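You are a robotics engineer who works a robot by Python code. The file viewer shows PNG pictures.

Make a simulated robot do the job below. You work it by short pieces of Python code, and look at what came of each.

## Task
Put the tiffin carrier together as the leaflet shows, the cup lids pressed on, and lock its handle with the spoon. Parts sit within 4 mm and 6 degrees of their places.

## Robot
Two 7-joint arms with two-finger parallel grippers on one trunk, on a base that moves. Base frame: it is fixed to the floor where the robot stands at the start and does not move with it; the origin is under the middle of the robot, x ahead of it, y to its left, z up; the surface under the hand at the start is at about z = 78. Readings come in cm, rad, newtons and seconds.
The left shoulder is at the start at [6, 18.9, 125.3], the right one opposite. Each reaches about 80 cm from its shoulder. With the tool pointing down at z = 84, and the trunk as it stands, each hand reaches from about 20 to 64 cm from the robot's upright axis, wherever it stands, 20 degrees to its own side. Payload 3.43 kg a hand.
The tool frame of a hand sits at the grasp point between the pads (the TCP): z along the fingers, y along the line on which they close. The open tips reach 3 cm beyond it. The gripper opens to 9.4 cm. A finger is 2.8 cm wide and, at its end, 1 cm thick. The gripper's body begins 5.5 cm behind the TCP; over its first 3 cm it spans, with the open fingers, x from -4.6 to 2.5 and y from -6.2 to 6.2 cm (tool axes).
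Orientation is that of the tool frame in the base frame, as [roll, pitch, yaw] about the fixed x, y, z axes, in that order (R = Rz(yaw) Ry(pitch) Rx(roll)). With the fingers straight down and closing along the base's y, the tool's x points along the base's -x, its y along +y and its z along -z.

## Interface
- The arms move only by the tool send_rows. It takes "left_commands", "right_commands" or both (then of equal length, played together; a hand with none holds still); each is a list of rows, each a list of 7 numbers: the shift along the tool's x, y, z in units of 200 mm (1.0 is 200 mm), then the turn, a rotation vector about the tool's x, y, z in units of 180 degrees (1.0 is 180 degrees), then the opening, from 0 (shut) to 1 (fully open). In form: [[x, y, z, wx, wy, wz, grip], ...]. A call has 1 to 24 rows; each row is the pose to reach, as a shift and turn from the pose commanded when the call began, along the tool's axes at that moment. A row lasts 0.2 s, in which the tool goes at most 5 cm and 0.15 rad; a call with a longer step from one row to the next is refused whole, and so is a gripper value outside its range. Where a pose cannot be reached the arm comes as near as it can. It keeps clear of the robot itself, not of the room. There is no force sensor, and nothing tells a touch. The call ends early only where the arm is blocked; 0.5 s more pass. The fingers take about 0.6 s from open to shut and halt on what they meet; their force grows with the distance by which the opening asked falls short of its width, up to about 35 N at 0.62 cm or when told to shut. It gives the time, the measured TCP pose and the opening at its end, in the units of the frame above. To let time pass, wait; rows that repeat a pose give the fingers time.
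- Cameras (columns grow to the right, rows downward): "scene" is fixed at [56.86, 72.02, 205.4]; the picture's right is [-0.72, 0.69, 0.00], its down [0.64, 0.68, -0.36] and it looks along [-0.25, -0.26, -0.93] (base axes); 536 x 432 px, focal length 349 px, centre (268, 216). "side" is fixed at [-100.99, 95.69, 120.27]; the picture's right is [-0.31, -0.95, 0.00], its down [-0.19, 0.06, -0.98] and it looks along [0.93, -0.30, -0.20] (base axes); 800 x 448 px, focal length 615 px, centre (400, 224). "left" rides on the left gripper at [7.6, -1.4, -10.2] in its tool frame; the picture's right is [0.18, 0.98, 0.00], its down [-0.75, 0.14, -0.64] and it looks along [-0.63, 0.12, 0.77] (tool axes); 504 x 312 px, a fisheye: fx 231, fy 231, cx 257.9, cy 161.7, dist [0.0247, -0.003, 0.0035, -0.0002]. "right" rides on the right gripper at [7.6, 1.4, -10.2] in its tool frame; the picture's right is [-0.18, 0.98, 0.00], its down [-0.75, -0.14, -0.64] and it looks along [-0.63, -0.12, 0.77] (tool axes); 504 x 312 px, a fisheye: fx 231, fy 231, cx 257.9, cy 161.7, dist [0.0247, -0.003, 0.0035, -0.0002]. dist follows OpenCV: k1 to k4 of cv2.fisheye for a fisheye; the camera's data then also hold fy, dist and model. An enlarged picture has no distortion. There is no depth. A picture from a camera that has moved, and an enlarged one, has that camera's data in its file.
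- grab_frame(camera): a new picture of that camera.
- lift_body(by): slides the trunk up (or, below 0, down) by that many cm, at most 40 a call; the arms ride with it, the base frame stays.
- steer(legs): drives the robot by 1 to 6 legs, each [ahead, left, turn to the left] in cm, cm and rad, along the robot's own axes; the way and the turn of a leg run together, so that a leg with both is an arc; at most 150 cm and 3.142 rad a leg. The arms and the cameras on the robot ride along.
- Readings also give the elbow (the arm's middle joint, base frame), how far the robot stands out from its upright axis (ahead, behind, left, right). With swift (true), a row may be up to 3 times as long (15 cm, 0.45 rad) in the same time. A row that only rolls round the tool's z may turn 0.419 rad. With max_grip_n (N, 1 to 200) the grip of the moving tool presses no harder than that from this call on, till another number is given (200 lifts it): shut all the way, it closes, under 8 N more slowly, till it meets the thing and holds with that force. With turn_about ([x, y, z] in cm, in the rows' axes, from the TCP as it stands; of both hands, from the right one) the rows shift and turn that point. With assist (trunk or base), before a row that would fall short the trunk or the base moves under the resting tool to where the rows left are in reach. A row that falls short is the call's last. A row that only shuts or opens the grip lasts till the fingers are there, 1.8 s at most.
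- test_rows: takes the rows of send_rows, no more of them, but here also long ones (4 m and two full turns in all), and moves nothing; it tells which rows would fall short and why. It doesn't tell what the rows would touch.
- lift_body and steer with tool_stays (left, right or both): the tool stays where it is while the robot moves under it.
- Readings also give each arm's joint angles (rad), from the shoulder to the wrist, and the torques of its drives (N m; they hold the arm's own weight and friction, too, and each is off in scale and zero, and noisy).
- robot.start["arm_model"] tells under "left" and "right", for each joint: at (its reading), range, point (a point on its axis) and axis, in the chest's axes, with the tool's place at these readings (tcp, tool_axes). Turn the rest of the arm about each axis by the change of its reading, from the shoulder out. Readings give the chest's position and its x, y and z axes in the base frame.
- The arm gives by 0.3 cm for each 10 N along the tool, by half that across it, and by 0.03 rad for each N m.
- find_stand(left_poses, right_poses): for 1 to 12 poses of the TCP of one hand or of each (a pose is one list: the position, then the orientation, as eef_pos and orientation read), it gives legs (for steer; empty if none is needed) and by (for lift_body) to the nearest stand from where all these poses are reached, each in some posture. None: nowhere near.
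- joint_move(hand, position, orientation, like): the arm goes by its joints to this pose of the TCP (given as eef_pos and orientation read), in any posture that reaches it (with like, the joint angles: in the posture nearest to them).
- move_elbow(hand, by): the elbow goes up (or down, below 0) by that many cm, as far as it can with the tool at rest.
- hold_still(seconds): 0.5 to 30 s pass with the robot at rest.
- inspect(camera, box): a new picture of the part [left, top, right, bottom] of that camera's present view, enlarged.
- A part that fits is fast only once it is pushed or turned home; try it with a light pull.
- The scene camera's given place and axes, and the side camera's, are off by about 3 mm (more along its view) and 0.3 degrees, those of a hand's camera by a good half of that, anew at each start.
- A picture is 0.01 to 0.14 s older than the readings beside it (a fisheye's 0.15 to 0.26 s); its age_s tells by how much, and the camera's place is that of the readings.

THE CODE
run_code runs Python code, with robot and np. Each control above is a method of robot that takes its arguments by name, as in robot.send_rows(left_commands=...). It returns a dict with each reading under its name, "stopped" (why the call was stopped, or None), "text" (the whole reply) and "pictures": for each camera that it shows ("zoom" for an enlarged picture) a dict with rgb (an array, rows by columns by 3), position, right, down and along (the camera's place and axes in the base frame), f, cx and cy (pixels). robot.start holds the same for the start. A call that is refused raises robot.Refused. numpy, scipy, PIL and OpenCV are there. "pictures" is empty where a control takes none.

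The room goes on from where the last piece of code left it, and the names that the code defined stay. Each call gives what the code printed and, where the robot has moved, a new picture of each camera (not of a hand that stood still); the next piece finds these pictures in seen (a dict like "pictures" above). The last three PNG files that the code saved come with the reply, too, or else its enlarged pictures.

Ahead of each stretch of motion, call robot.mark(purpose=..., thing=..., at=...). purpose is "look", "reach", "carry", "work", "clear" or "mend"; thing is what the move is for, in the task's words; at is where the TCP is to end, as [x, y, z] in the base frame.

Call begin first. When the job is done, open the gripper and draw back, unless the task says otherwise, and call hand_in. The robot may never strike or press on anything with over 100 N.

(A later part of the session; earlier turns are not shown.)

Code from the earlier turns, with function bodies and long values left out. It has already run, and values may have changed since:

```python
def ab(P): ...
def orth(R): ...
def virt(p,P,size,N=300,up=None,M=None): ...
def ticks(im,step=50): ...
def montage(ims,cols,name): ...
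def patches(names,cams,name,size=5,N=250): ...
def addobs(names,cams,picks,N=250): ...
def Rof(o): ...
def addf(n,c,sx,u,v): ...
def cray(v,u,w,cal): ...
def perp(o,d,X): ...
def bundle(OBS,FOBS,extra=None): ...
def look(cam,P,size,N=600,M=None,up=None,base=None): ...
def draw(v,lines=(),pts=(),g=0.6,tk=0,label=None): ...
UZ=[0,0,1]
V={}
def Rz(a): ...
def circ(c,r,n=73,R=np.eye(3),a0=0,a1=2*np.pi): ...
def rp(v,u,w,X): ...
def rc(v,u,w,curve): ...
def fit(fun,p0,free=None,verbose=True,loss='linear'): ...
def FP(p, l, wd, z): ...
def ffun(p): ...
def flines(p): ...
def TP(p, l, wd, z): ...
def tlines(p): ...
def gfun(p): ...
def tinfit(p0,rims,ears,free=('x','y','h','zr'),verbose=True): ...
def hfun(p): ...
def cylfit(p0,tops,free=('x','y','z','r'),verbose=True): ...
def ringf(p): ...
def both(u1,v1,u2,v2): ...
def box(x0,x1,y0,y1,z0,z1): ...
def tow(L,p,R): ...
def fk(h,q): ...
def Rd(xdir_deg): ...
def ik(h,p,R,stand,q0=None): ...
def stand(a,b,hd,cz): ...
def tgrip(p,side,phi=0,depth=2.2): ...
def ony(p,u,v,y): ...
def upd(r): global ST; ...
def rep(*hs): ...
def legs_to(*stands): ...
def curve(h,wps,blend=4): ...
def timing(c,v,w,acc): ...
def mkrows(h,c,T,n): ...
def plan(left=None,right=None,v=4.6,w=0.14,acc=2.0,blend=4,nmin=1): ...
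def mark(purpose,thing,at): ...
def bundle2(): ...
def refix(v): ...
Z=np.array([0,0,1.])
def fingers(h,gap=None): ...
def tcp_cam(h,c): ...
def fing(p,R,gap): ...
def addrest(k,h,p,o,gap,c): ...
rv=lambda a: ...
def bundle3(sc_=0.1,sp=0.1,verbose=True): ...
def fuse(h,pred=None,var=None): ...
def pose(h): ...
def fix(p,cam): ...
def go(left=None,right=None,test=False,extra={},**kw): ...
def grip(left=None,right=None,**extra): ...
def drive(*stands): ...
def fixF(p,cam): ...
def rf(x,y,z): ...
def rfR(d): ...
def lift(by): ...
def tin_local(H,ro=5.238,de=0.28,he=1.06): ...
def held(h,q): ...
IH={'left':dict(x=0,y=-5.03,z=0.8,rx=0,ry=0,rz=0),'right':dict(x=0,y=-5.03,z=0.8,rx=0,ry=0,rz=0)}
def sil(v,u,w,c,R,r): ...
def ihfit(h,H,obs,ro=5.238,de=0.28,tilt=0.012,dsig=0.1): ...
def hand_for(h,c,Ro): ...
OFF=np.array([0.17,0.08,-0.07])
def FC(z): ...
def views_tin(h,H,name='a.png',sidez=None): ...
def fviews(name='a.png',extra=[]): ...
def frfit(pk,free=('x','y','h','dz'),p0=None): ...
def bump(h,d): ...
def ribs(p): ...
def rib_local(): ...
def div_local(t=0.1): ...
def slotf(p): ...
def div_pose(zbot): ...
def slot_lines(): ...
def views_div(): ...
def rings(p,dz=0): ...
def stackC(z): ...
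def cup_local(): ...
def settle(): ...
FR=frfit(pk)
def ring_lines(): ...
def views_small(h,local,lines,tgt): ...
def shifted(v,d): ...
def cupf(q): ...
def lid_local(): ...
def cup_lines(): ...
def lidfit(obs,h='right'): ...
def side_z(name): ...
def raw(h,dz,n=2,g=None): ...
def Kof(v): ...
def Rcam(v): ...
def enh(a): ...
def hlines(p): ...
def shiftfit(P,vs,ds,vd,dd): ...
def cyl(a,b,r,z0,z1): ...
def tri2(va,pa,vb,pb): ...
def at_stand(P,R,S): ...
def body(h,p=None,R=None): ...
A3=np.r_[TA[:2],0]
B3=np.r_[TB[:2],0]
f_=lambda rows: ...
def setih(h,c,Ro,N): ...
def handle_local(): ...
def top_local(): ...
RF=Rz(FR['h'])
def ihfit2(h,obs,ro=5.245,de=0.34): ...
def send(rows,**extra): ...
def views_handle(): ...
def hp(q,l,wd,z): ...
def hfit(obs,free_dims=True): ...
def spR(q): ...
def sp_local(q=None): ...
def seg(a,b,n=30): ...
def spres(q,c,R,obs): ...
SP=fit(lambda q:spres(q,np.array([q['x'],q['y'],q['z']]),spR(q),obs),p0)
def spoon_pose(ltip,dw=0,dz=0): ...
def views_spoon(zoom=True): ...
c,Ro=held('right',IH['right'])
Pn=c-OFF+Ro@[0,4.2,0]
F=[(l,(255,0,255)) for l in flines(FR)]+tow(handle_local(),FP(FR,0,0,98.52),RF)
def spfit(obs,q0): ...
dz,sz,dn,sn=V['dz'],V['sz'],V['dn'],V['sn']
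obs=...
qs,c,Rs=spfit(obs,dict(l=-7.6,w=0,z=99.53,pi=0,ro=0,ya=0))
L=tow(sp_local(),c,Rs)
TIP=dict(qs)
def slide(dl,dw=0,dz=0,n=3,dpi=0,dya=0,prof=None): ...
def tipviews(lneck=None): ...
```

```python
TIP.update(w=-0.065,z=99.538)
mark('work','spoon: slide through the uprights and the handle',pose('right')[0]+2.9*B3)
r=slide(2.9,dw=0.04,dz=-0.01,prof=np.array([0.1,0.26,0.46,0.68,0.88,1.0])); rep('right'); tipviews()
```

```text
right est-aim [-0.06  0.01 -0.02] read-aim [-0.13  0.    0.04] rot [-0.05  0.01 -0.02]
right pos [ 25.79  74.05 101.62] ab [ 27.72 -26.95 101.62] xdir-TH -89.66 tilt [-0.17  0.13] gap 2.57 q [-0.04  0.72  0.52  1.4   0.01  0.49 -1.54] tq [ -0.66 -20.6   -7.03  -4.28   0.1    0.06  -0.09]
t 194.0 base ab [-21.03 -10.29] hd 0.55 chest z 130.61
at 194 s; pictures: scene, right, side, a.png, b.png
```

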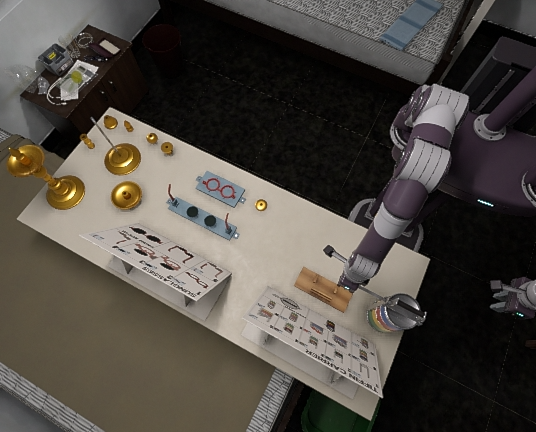

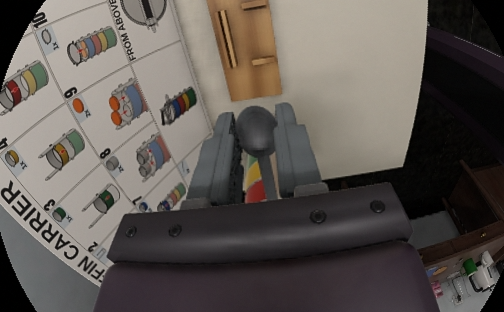

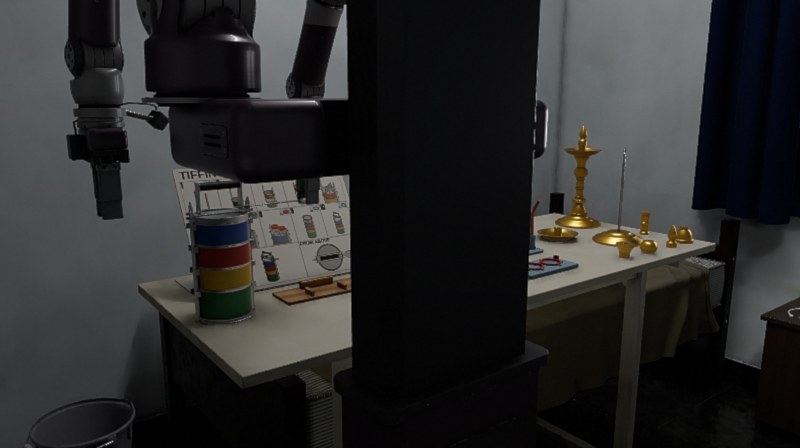

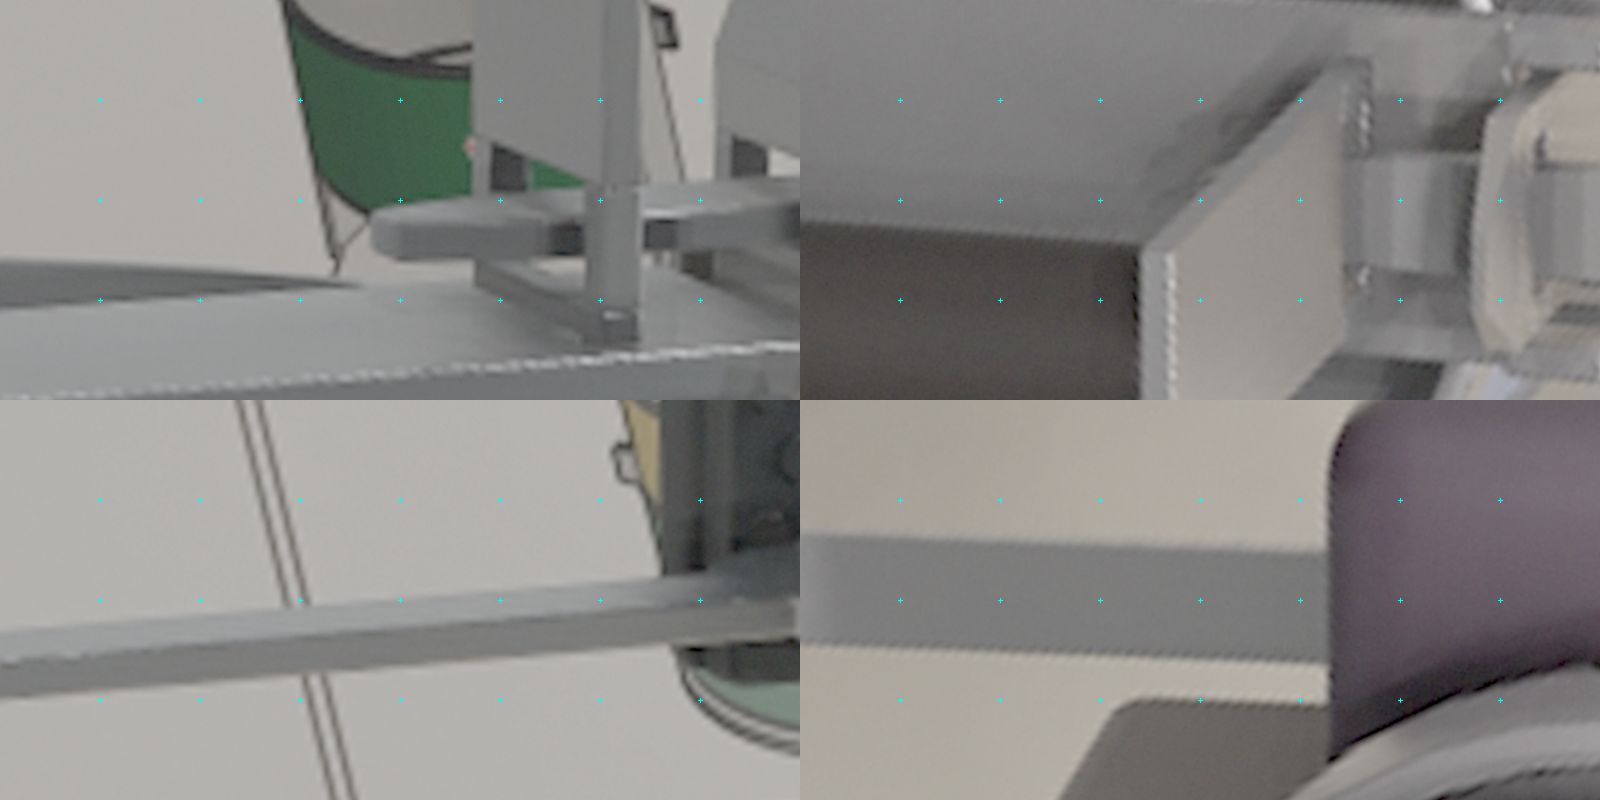

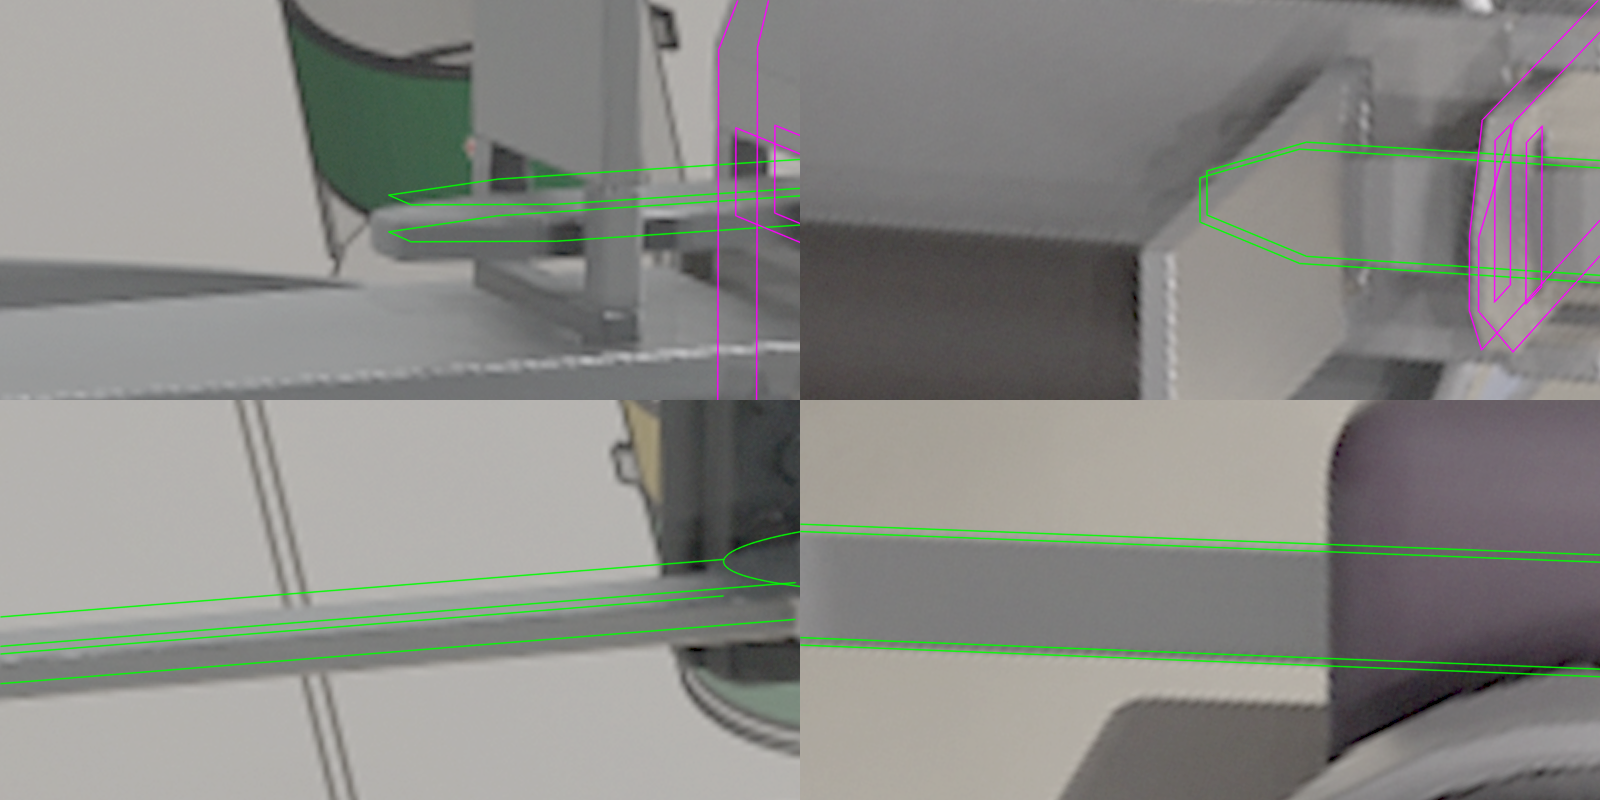

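```python
TIP.update(l=-3.07,w=-0.045,z=99.437,pi=0.001)
mark('work','spoon: slide through the uprights and the handle',pose('right')[0]+3.3*B3)
r=slide(3.3,dw=0.03,dz=0.08,prof=np.array([0.1,0.33,0.62,0.88,1.0])); rep('right'); tipviews()
```

```text
right est-aim [-0.02  0.01  0.01] read-aim [0.02 0.02 0.04] rot [ 0.01  0.03 -0.01]
right pos [ 24.74  77.19 101.71] ab [ 27.71 -23.63 101.71] xdir-TH -89.67 tilt [-0.19  0.15] gap 2.57 q [-0.12  0.72  0.52  1.4   0.01  0.5  -1.46] tq [ -0.58 -19.96  -7.39  -4.92   0.09   0.14  -0.04]
t 195.4 base ab [-21.03 -10.29] hd 0.55 chest z 130.62
at 195 s; pictures: scene, right, side, a.png, b.png
```

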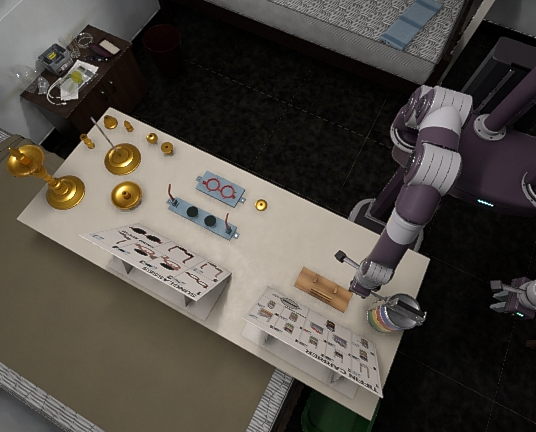

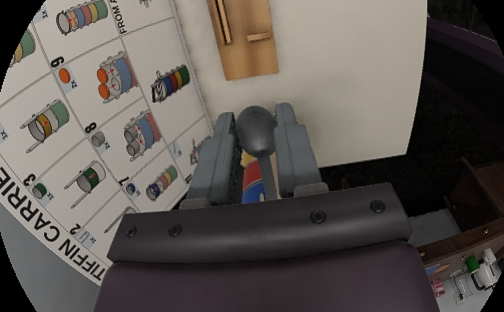

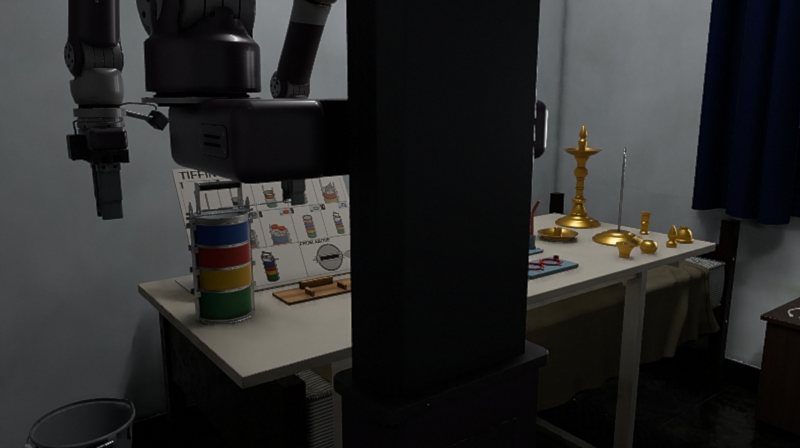

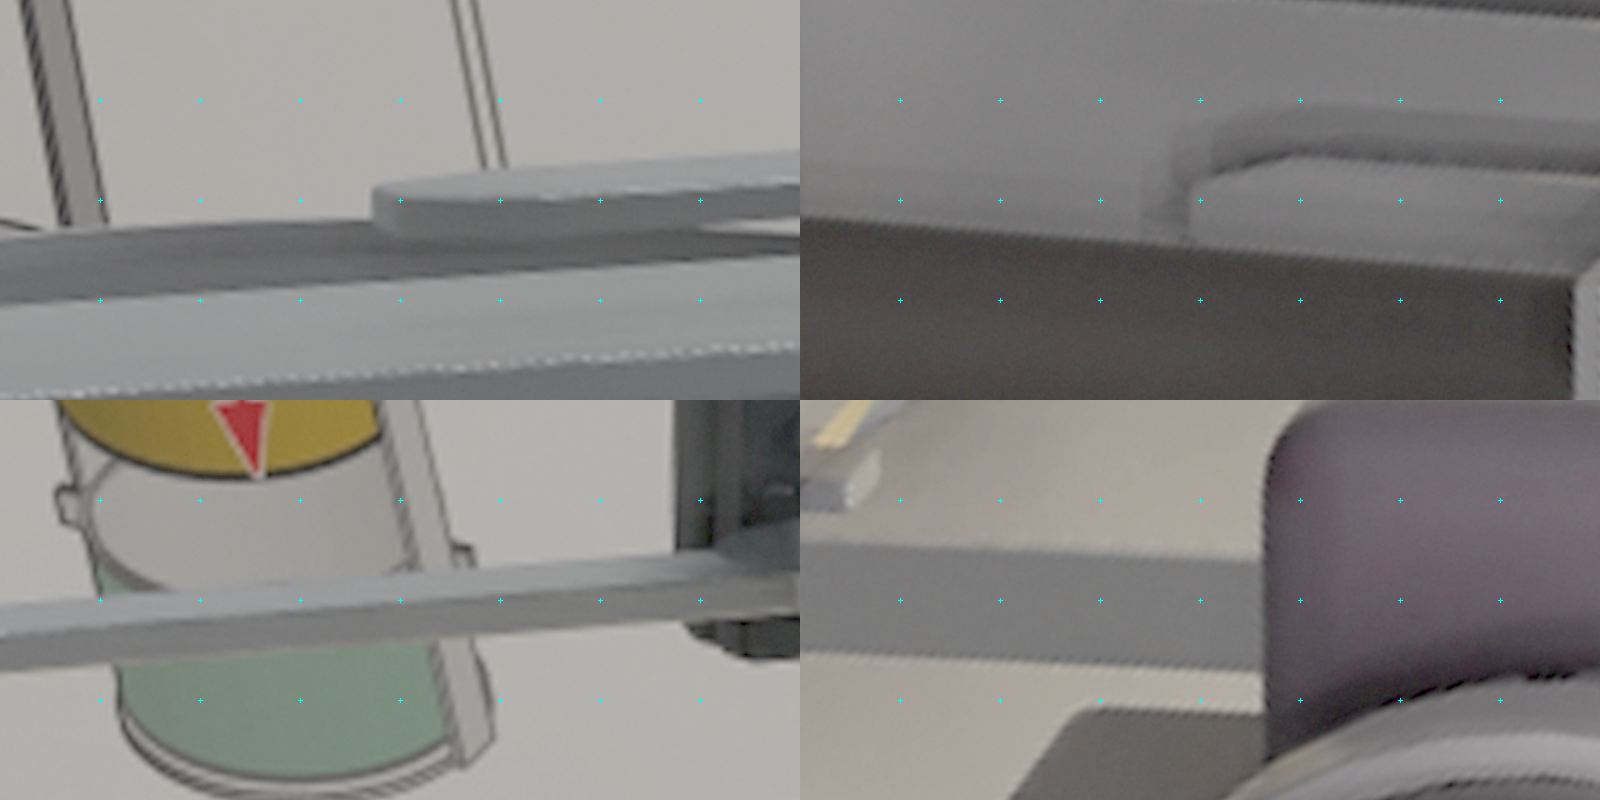

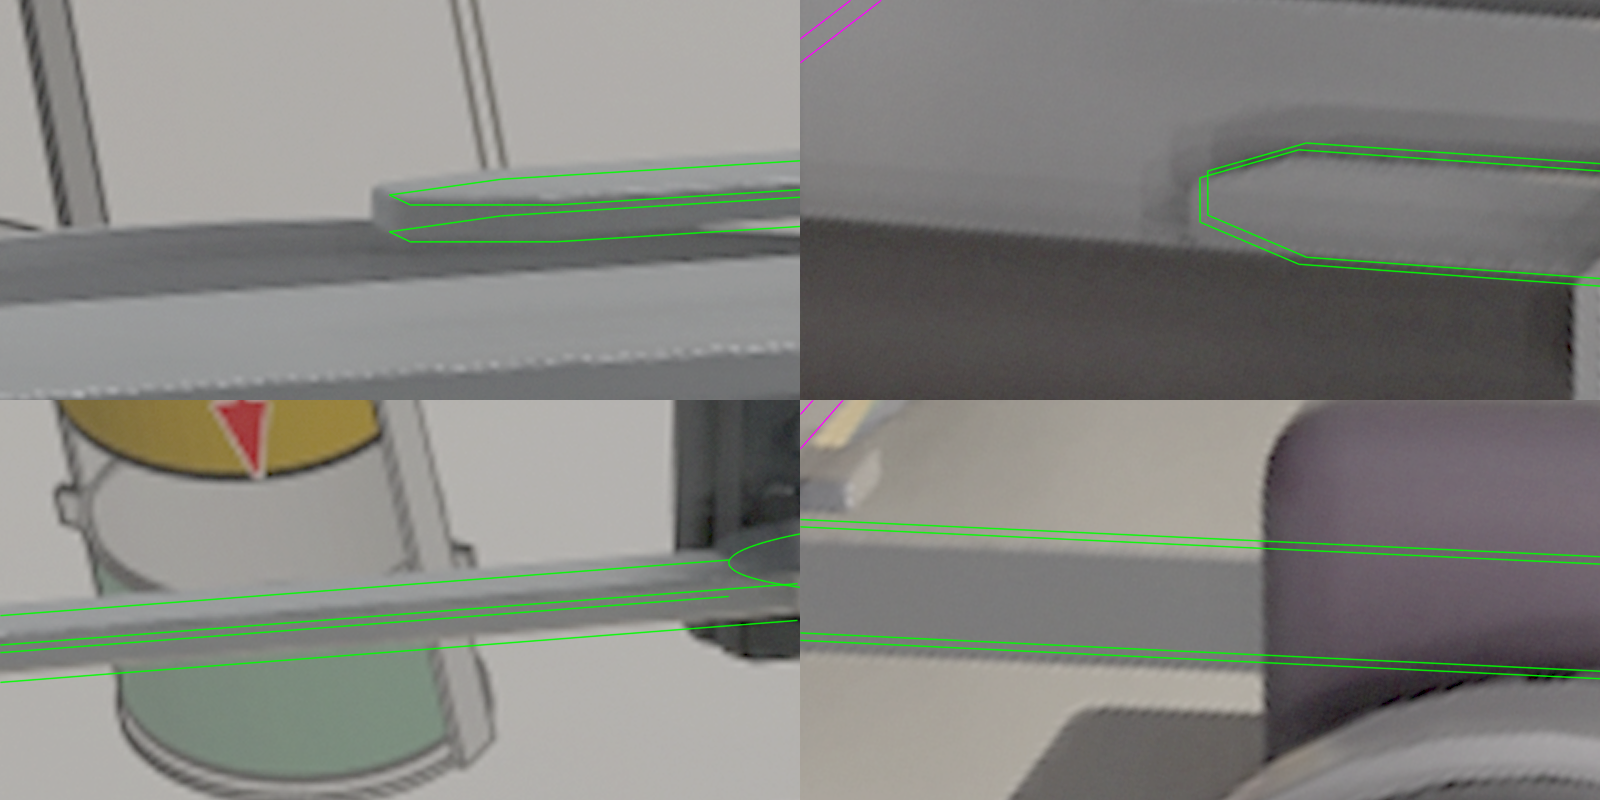

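```python
TIP.update(l=0.31,w=-0.085,z=99.575)
mark('work','spoon: slide through the uprights and the handle',pose('right')[0]+3.3*B3)
r=slide(3.3,dw=0.1,dz=-0.035,prof=np.array([0.1,0.33,0.62,0.88,1.0])); rep('right'); tipviews()
```

```text
right est-aim [ 0.02  0.04 -0.05] read-aim [ 0.07  0.1  -0.09] rot [ 0.01 -0.07  0.05]
right pos [ 23.8   80.39 101.64] ab [ 27.82 -20.3  101.64] xdir-TH -89.62 tilt [-0.12  0.16] gap 2.57 q [-0.19  0.75  0.5   1.36  0.01  0.52 -1.38] tq [ -0.67 -20.99  -7.11  -4.09   0.07   0.04   0.05]
t 196.8 base ab [-21.03 -10.29] hd 0.55 chest z 130.62
at 197 s; pictures: scene, right, side, a.png, b.png
```

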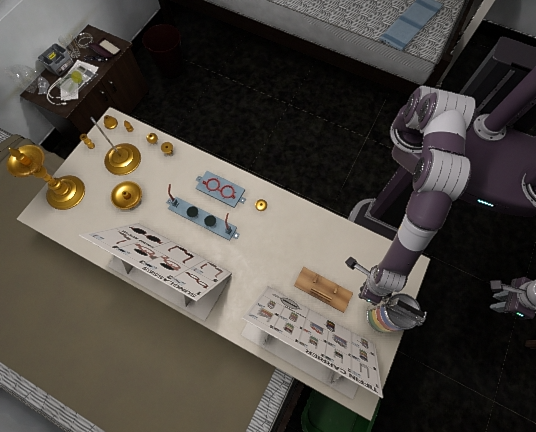

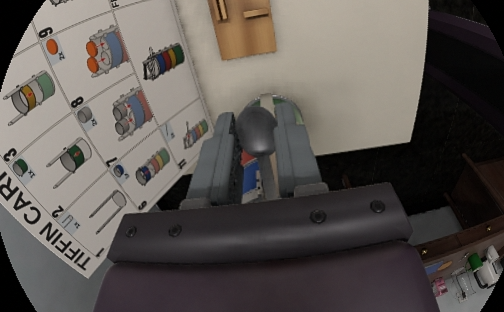

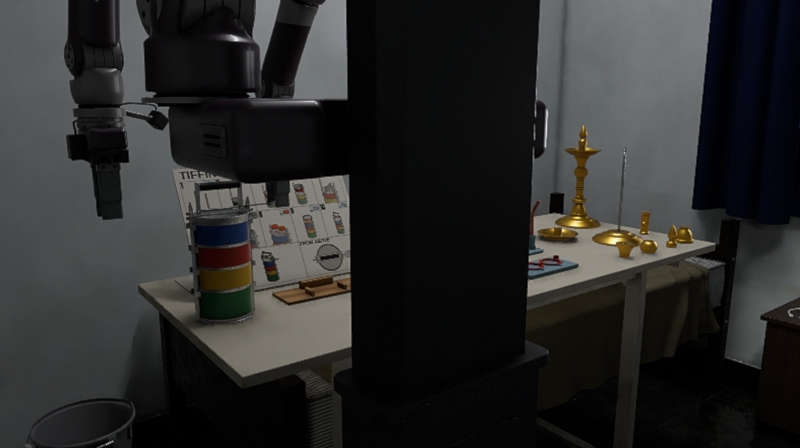

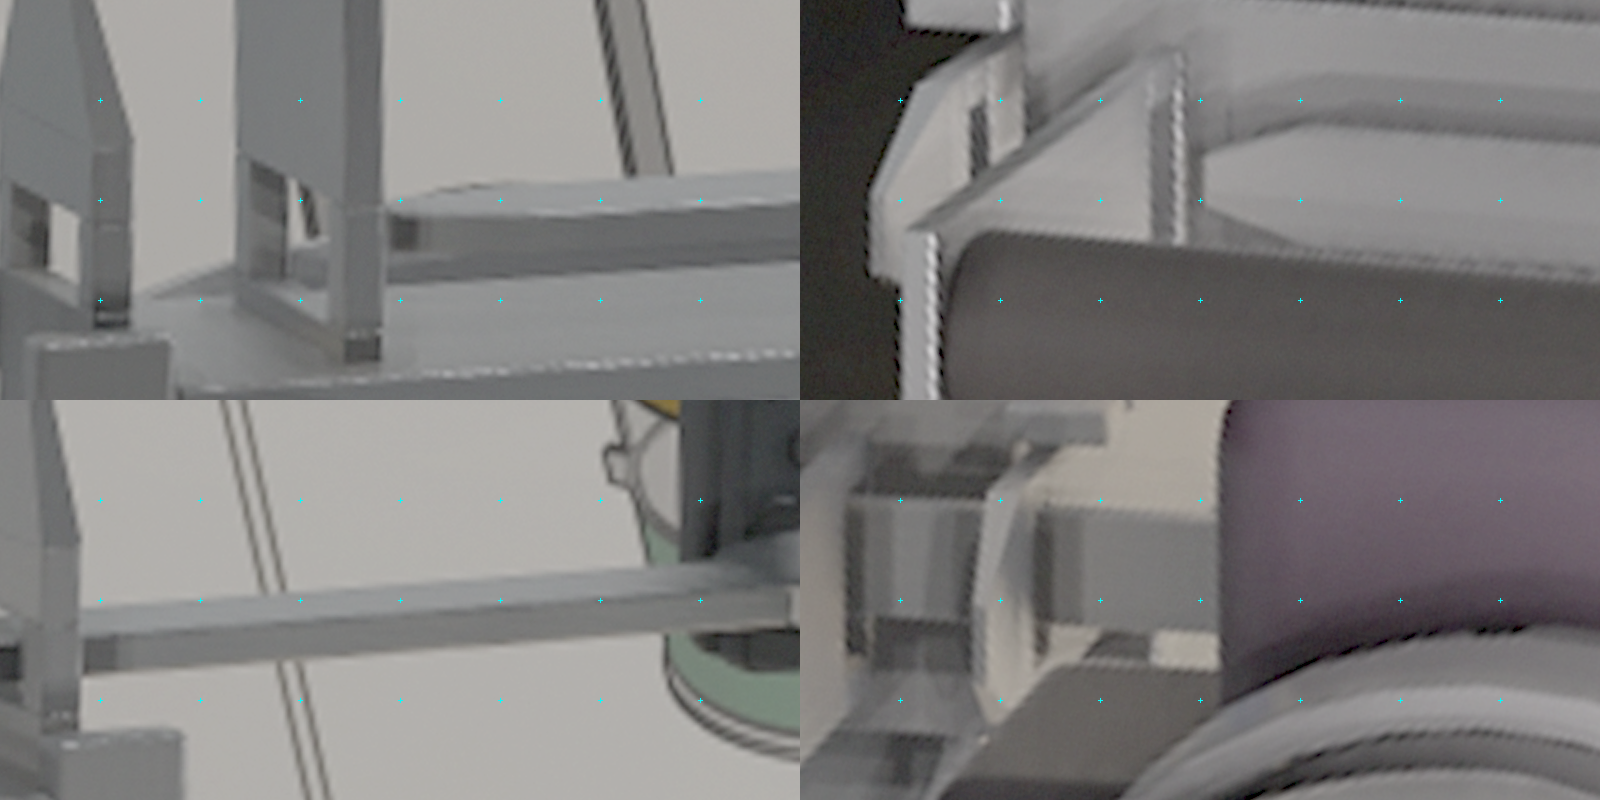

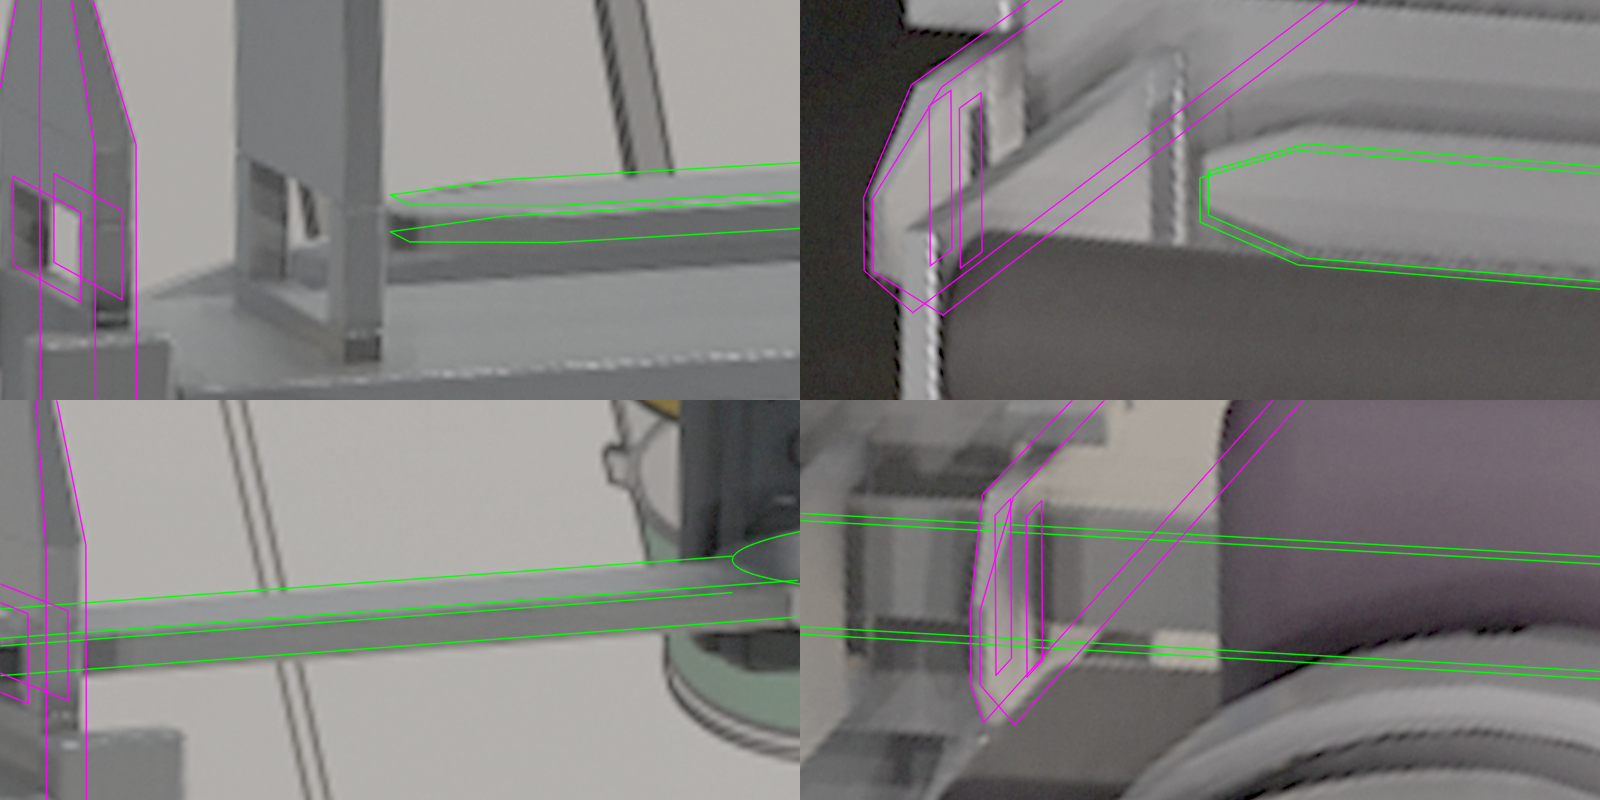

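```python
TIP.update(l=3.65,w=0.145,z=99.48)
mark('work','spoon: slide through the uprights and the handle',pose('right')[0]+1.4*B3)
r=slide(1.4,dw=-0.09,dz=0.035,prof=np.array([0.12,0.45,0.83,1.0])); rep('right'); tipviews(-7.2)
```

```text
right est-aim [0.01 0.03 0.01] read-aim [0.06 0.12 0.02] rot [-0.01  0.04 -0.04]
right pos [ 23.27  81.71 101.69] ab [ 27.74 -18.88 101.69] xdir-TH -89.66 tilt [-0.17  0.15] gap 2.57 q [-0.22  0.75  0.5   1.36  0.01  0.53 -1.35] tq [  0.15 -20.31  -7.56  -4.9    0.07   0.12  -0.09]
t 198.1 base ab [-21.03 -10.29] hd 0.55 chest z 130.62
at 198 s; pictures: scene, right, side, a.png, b.png
```

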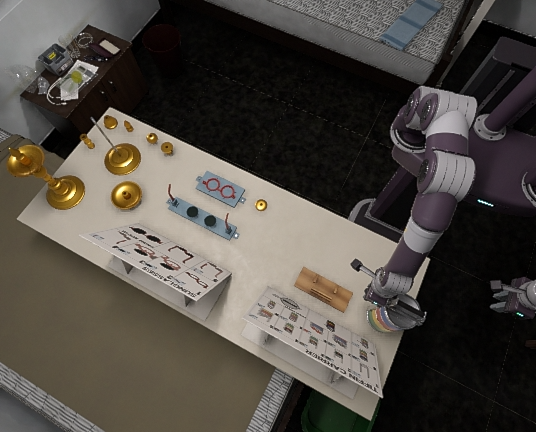

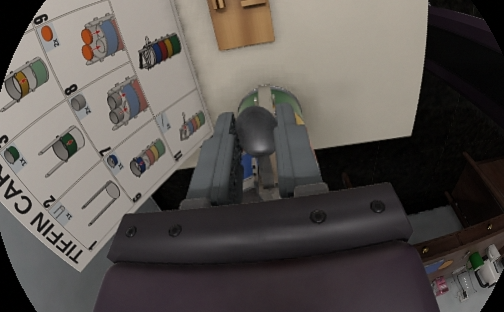

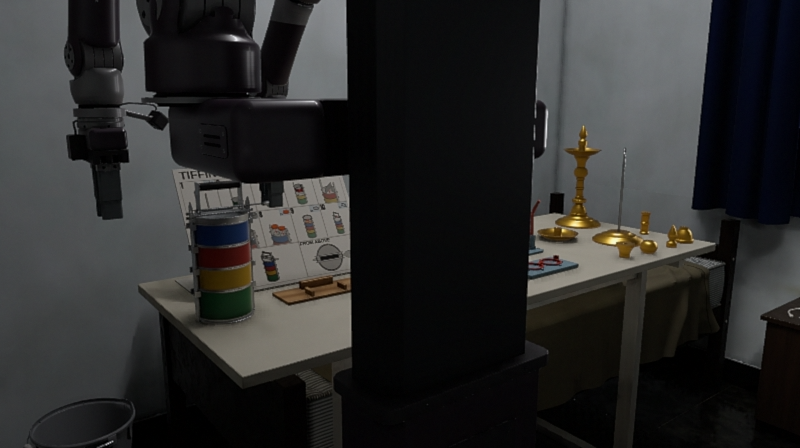

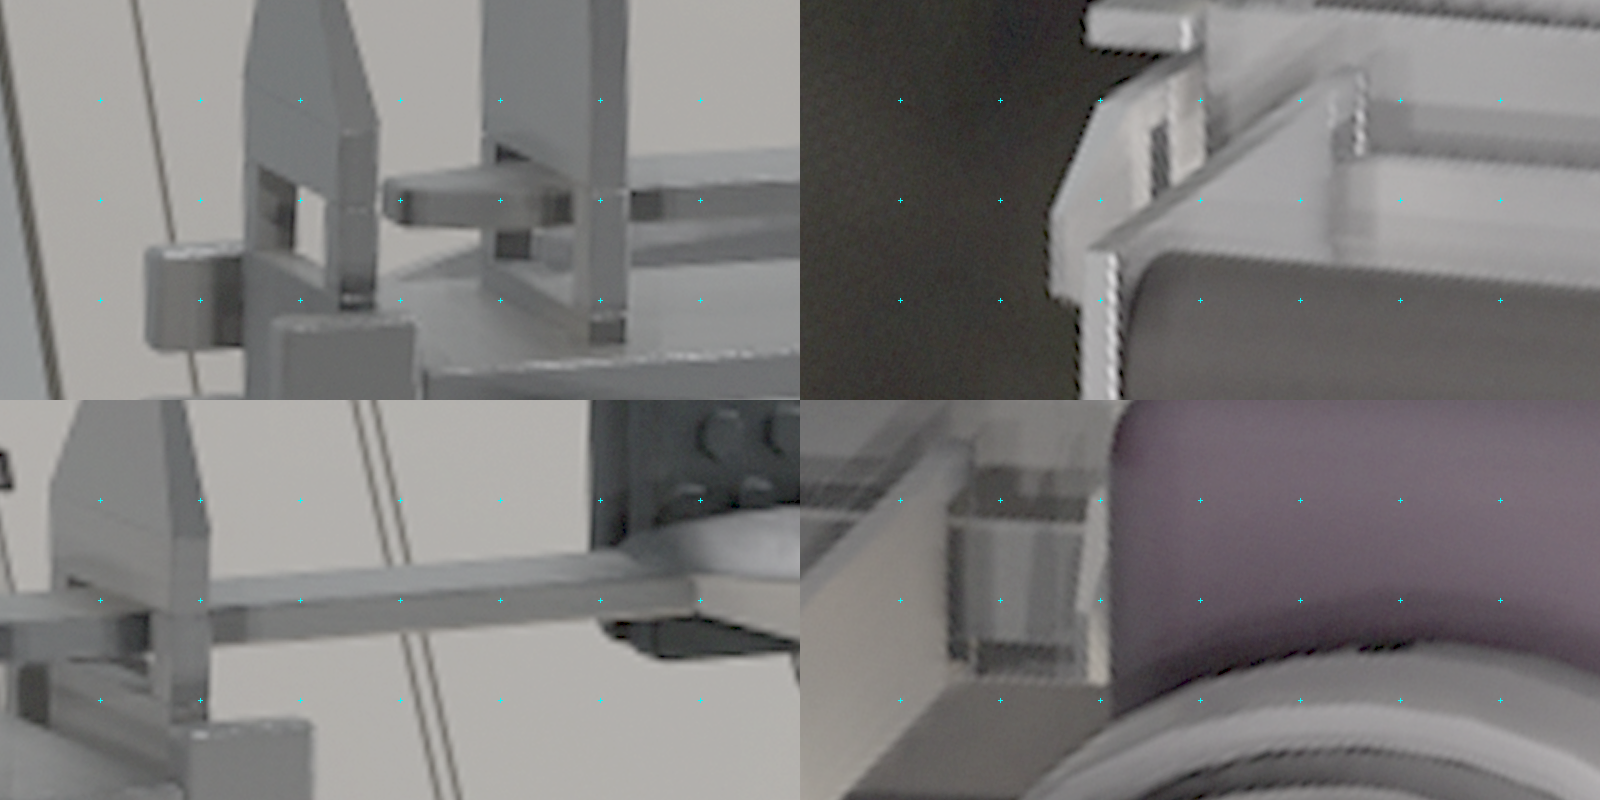

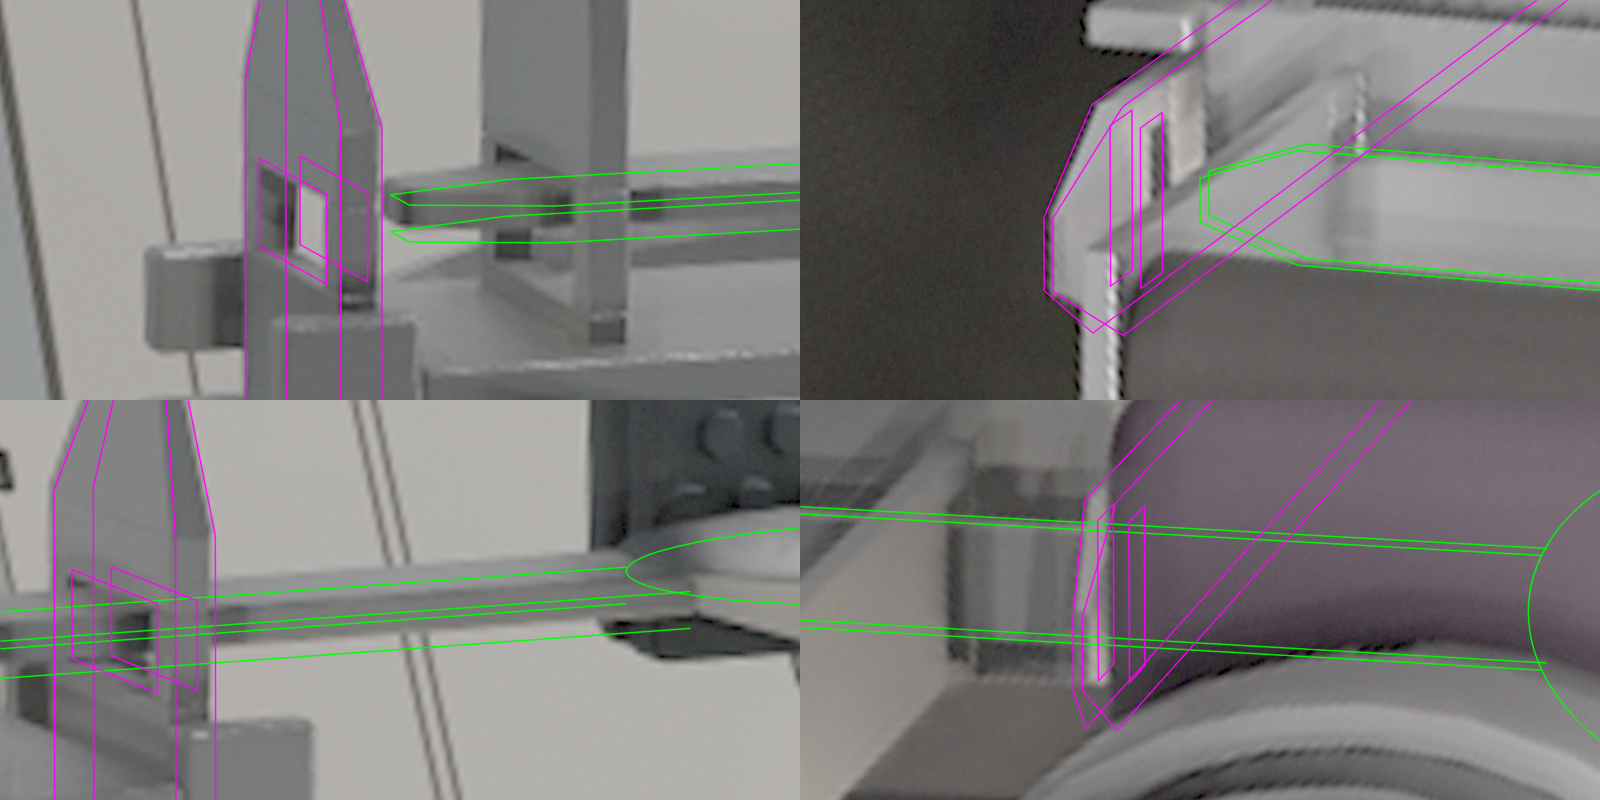

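```python
TIP.update(l=5.08,w=0.05,z=99.605)
mark('work','spoon: slide through the uprights and the handle',pose('right')[0]+2.14*B3)
r=slide(2.14,dw=-0.025,dz=-0.035,prof=np.array([0.09,0.24,0.45,0.7,0.9,1.0])); rep('right'); tipviews(-6.2)
```

```text
right est-aim [ 0.   -0.    0.02] read-aim [-0.   -0.02 -0.05] rot [ 0.   -0.    0.03]
right pos [ 22.57  83.73 101.68] ab [ 27.7  -16.75 101.68] xdir-TH -89.64 tilt [-0.16  0.15] gap 2.57 q [-0.27  0.77  0.49  1.34  0.01  0.54 -1.31] tq [ -0.17 -20.97  -7.18  -4.82  -0.02   0.09  -0.01]
t 200.1 base ab [-21.03 -10.29] hd 0.55 chest z 130.62
at 200 s; pictures: scene, right, side, a.png, b.png
```

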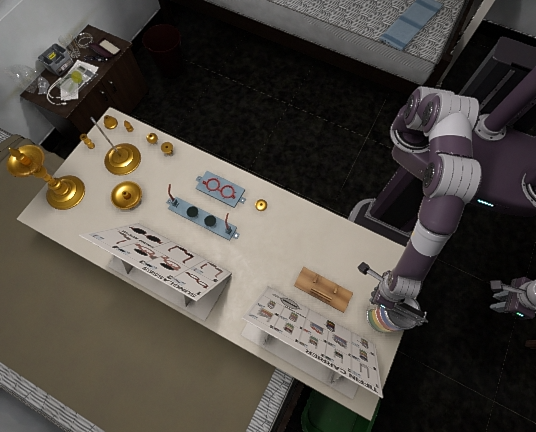

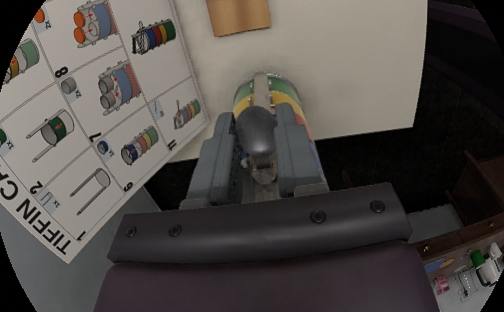

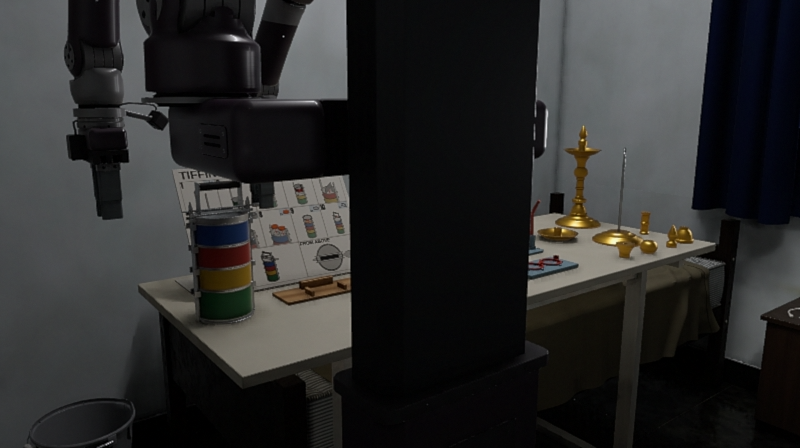

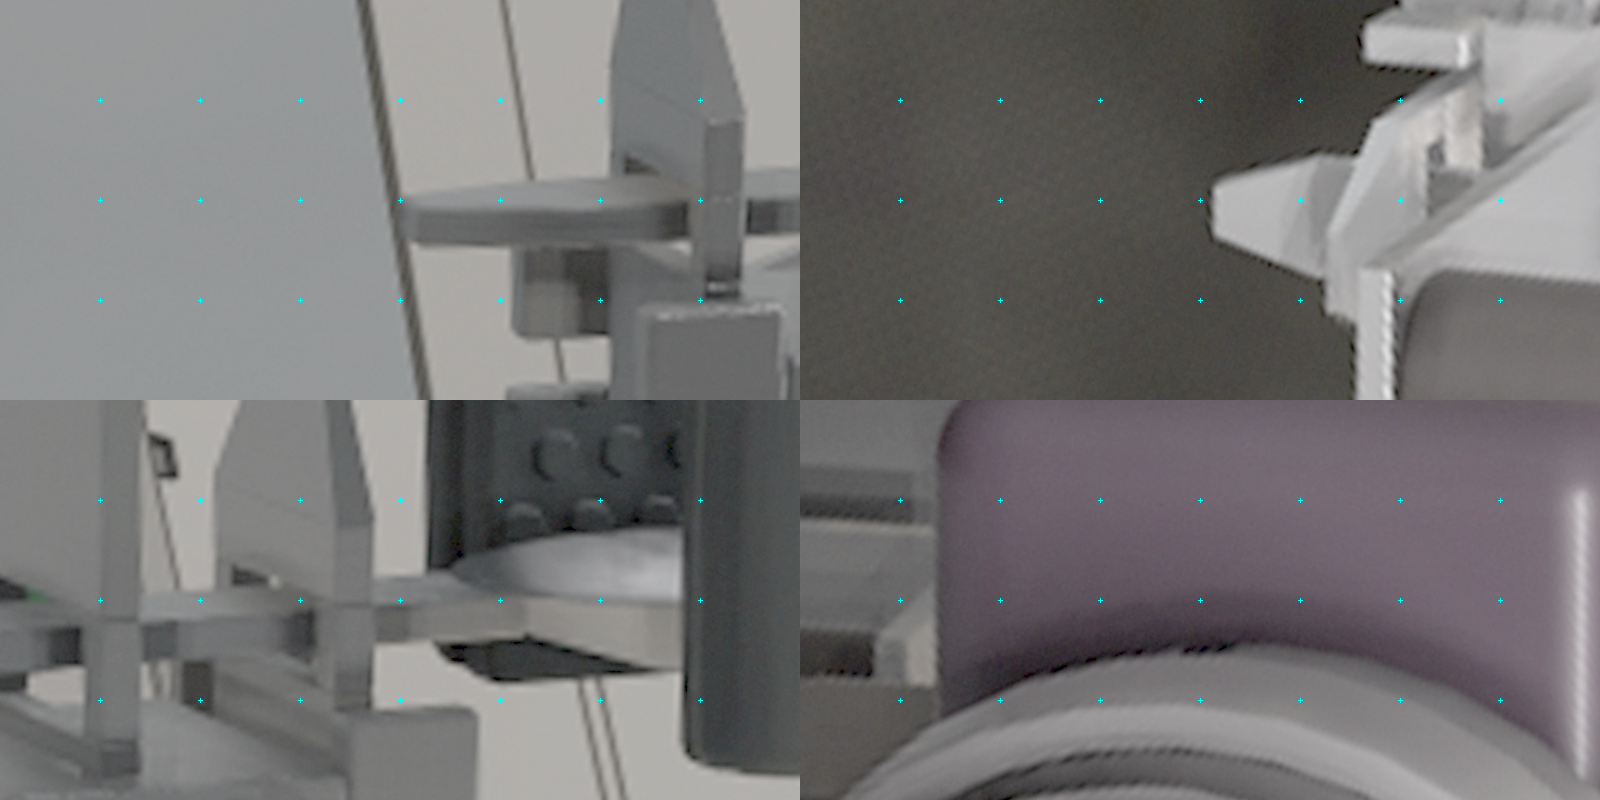

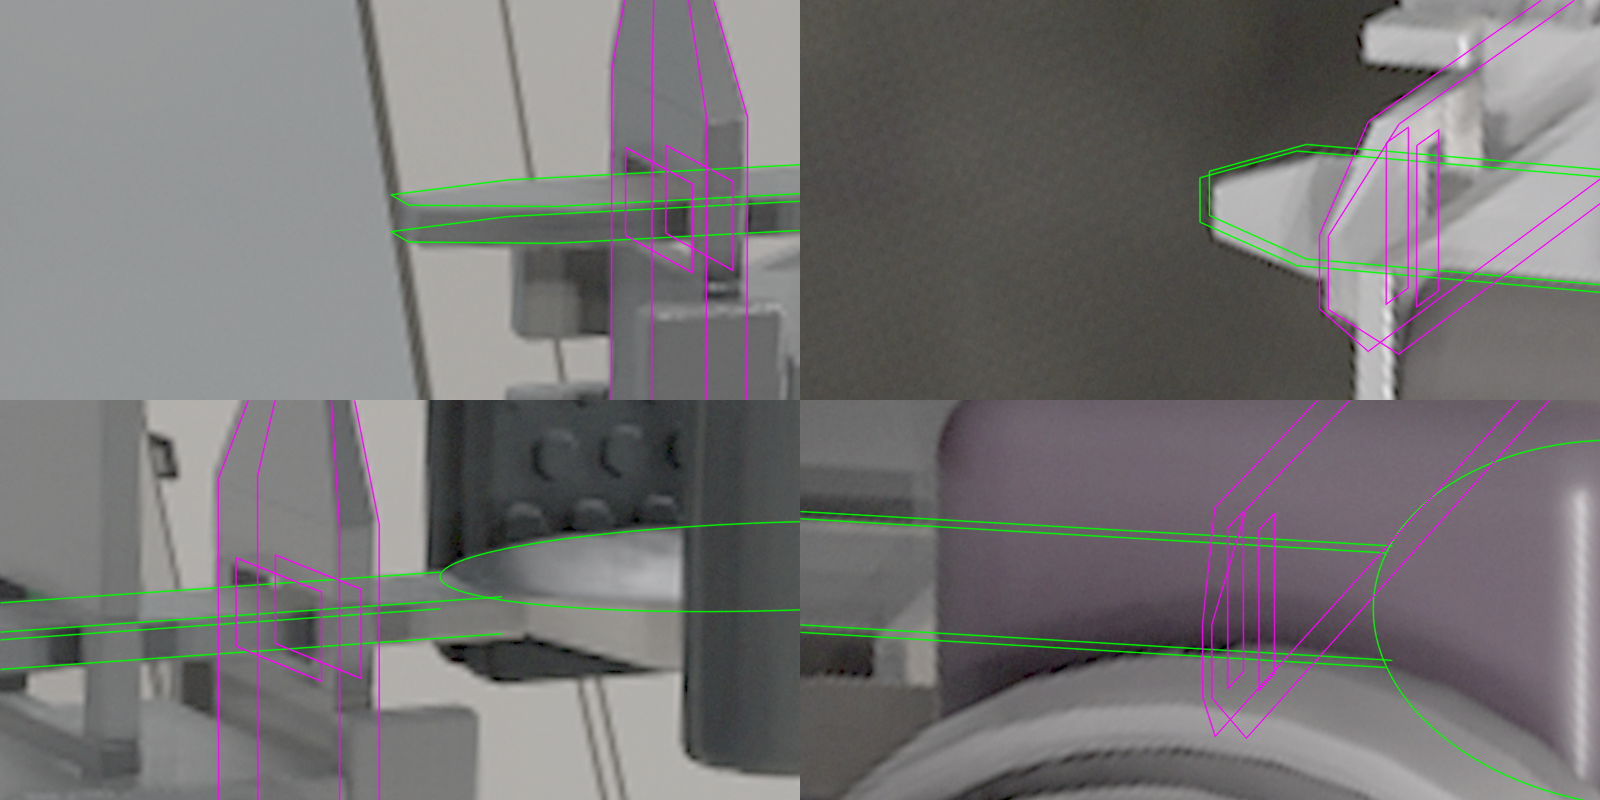

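```python
p,R=pose('right')
mark('clear','spoon',p-0.12*Z)
rows=[[-0.05/20,0,0.11/20,0,0,0,g/9.4] for g in(0,2.75,3.2,3.9,4.4)]
r=send(dict(right_commands=rows)); rep('right')
TIP.update(l=7.22,w=0.0,z=99.375,pi=0); tipviews(-6.2)
```

```text
right est-aim [-0.02 -0.05  0.01] read-aim [-0.02 -0.16  0.02] rot [ 0.19 -0.16 -0.02]
right pos [ 22.53  83.73 101.58] ab [ 27.66 -16.74 101.58] xdir-TH -89.65 tilt [-0.01  0.35] gap 4.45 q [-0.27  0.77  0.49  1.34  0.01  0.53 -1.31] tq [ -0.03 -20.85  -7.32  -4.75  -0.04   0.1   -0.03]
t 201.6 base ab [-21.03 -10.29] hd 0.55 chest z 130.62
at 202 s; pictures: scene, right, side, a.png, b.png
```

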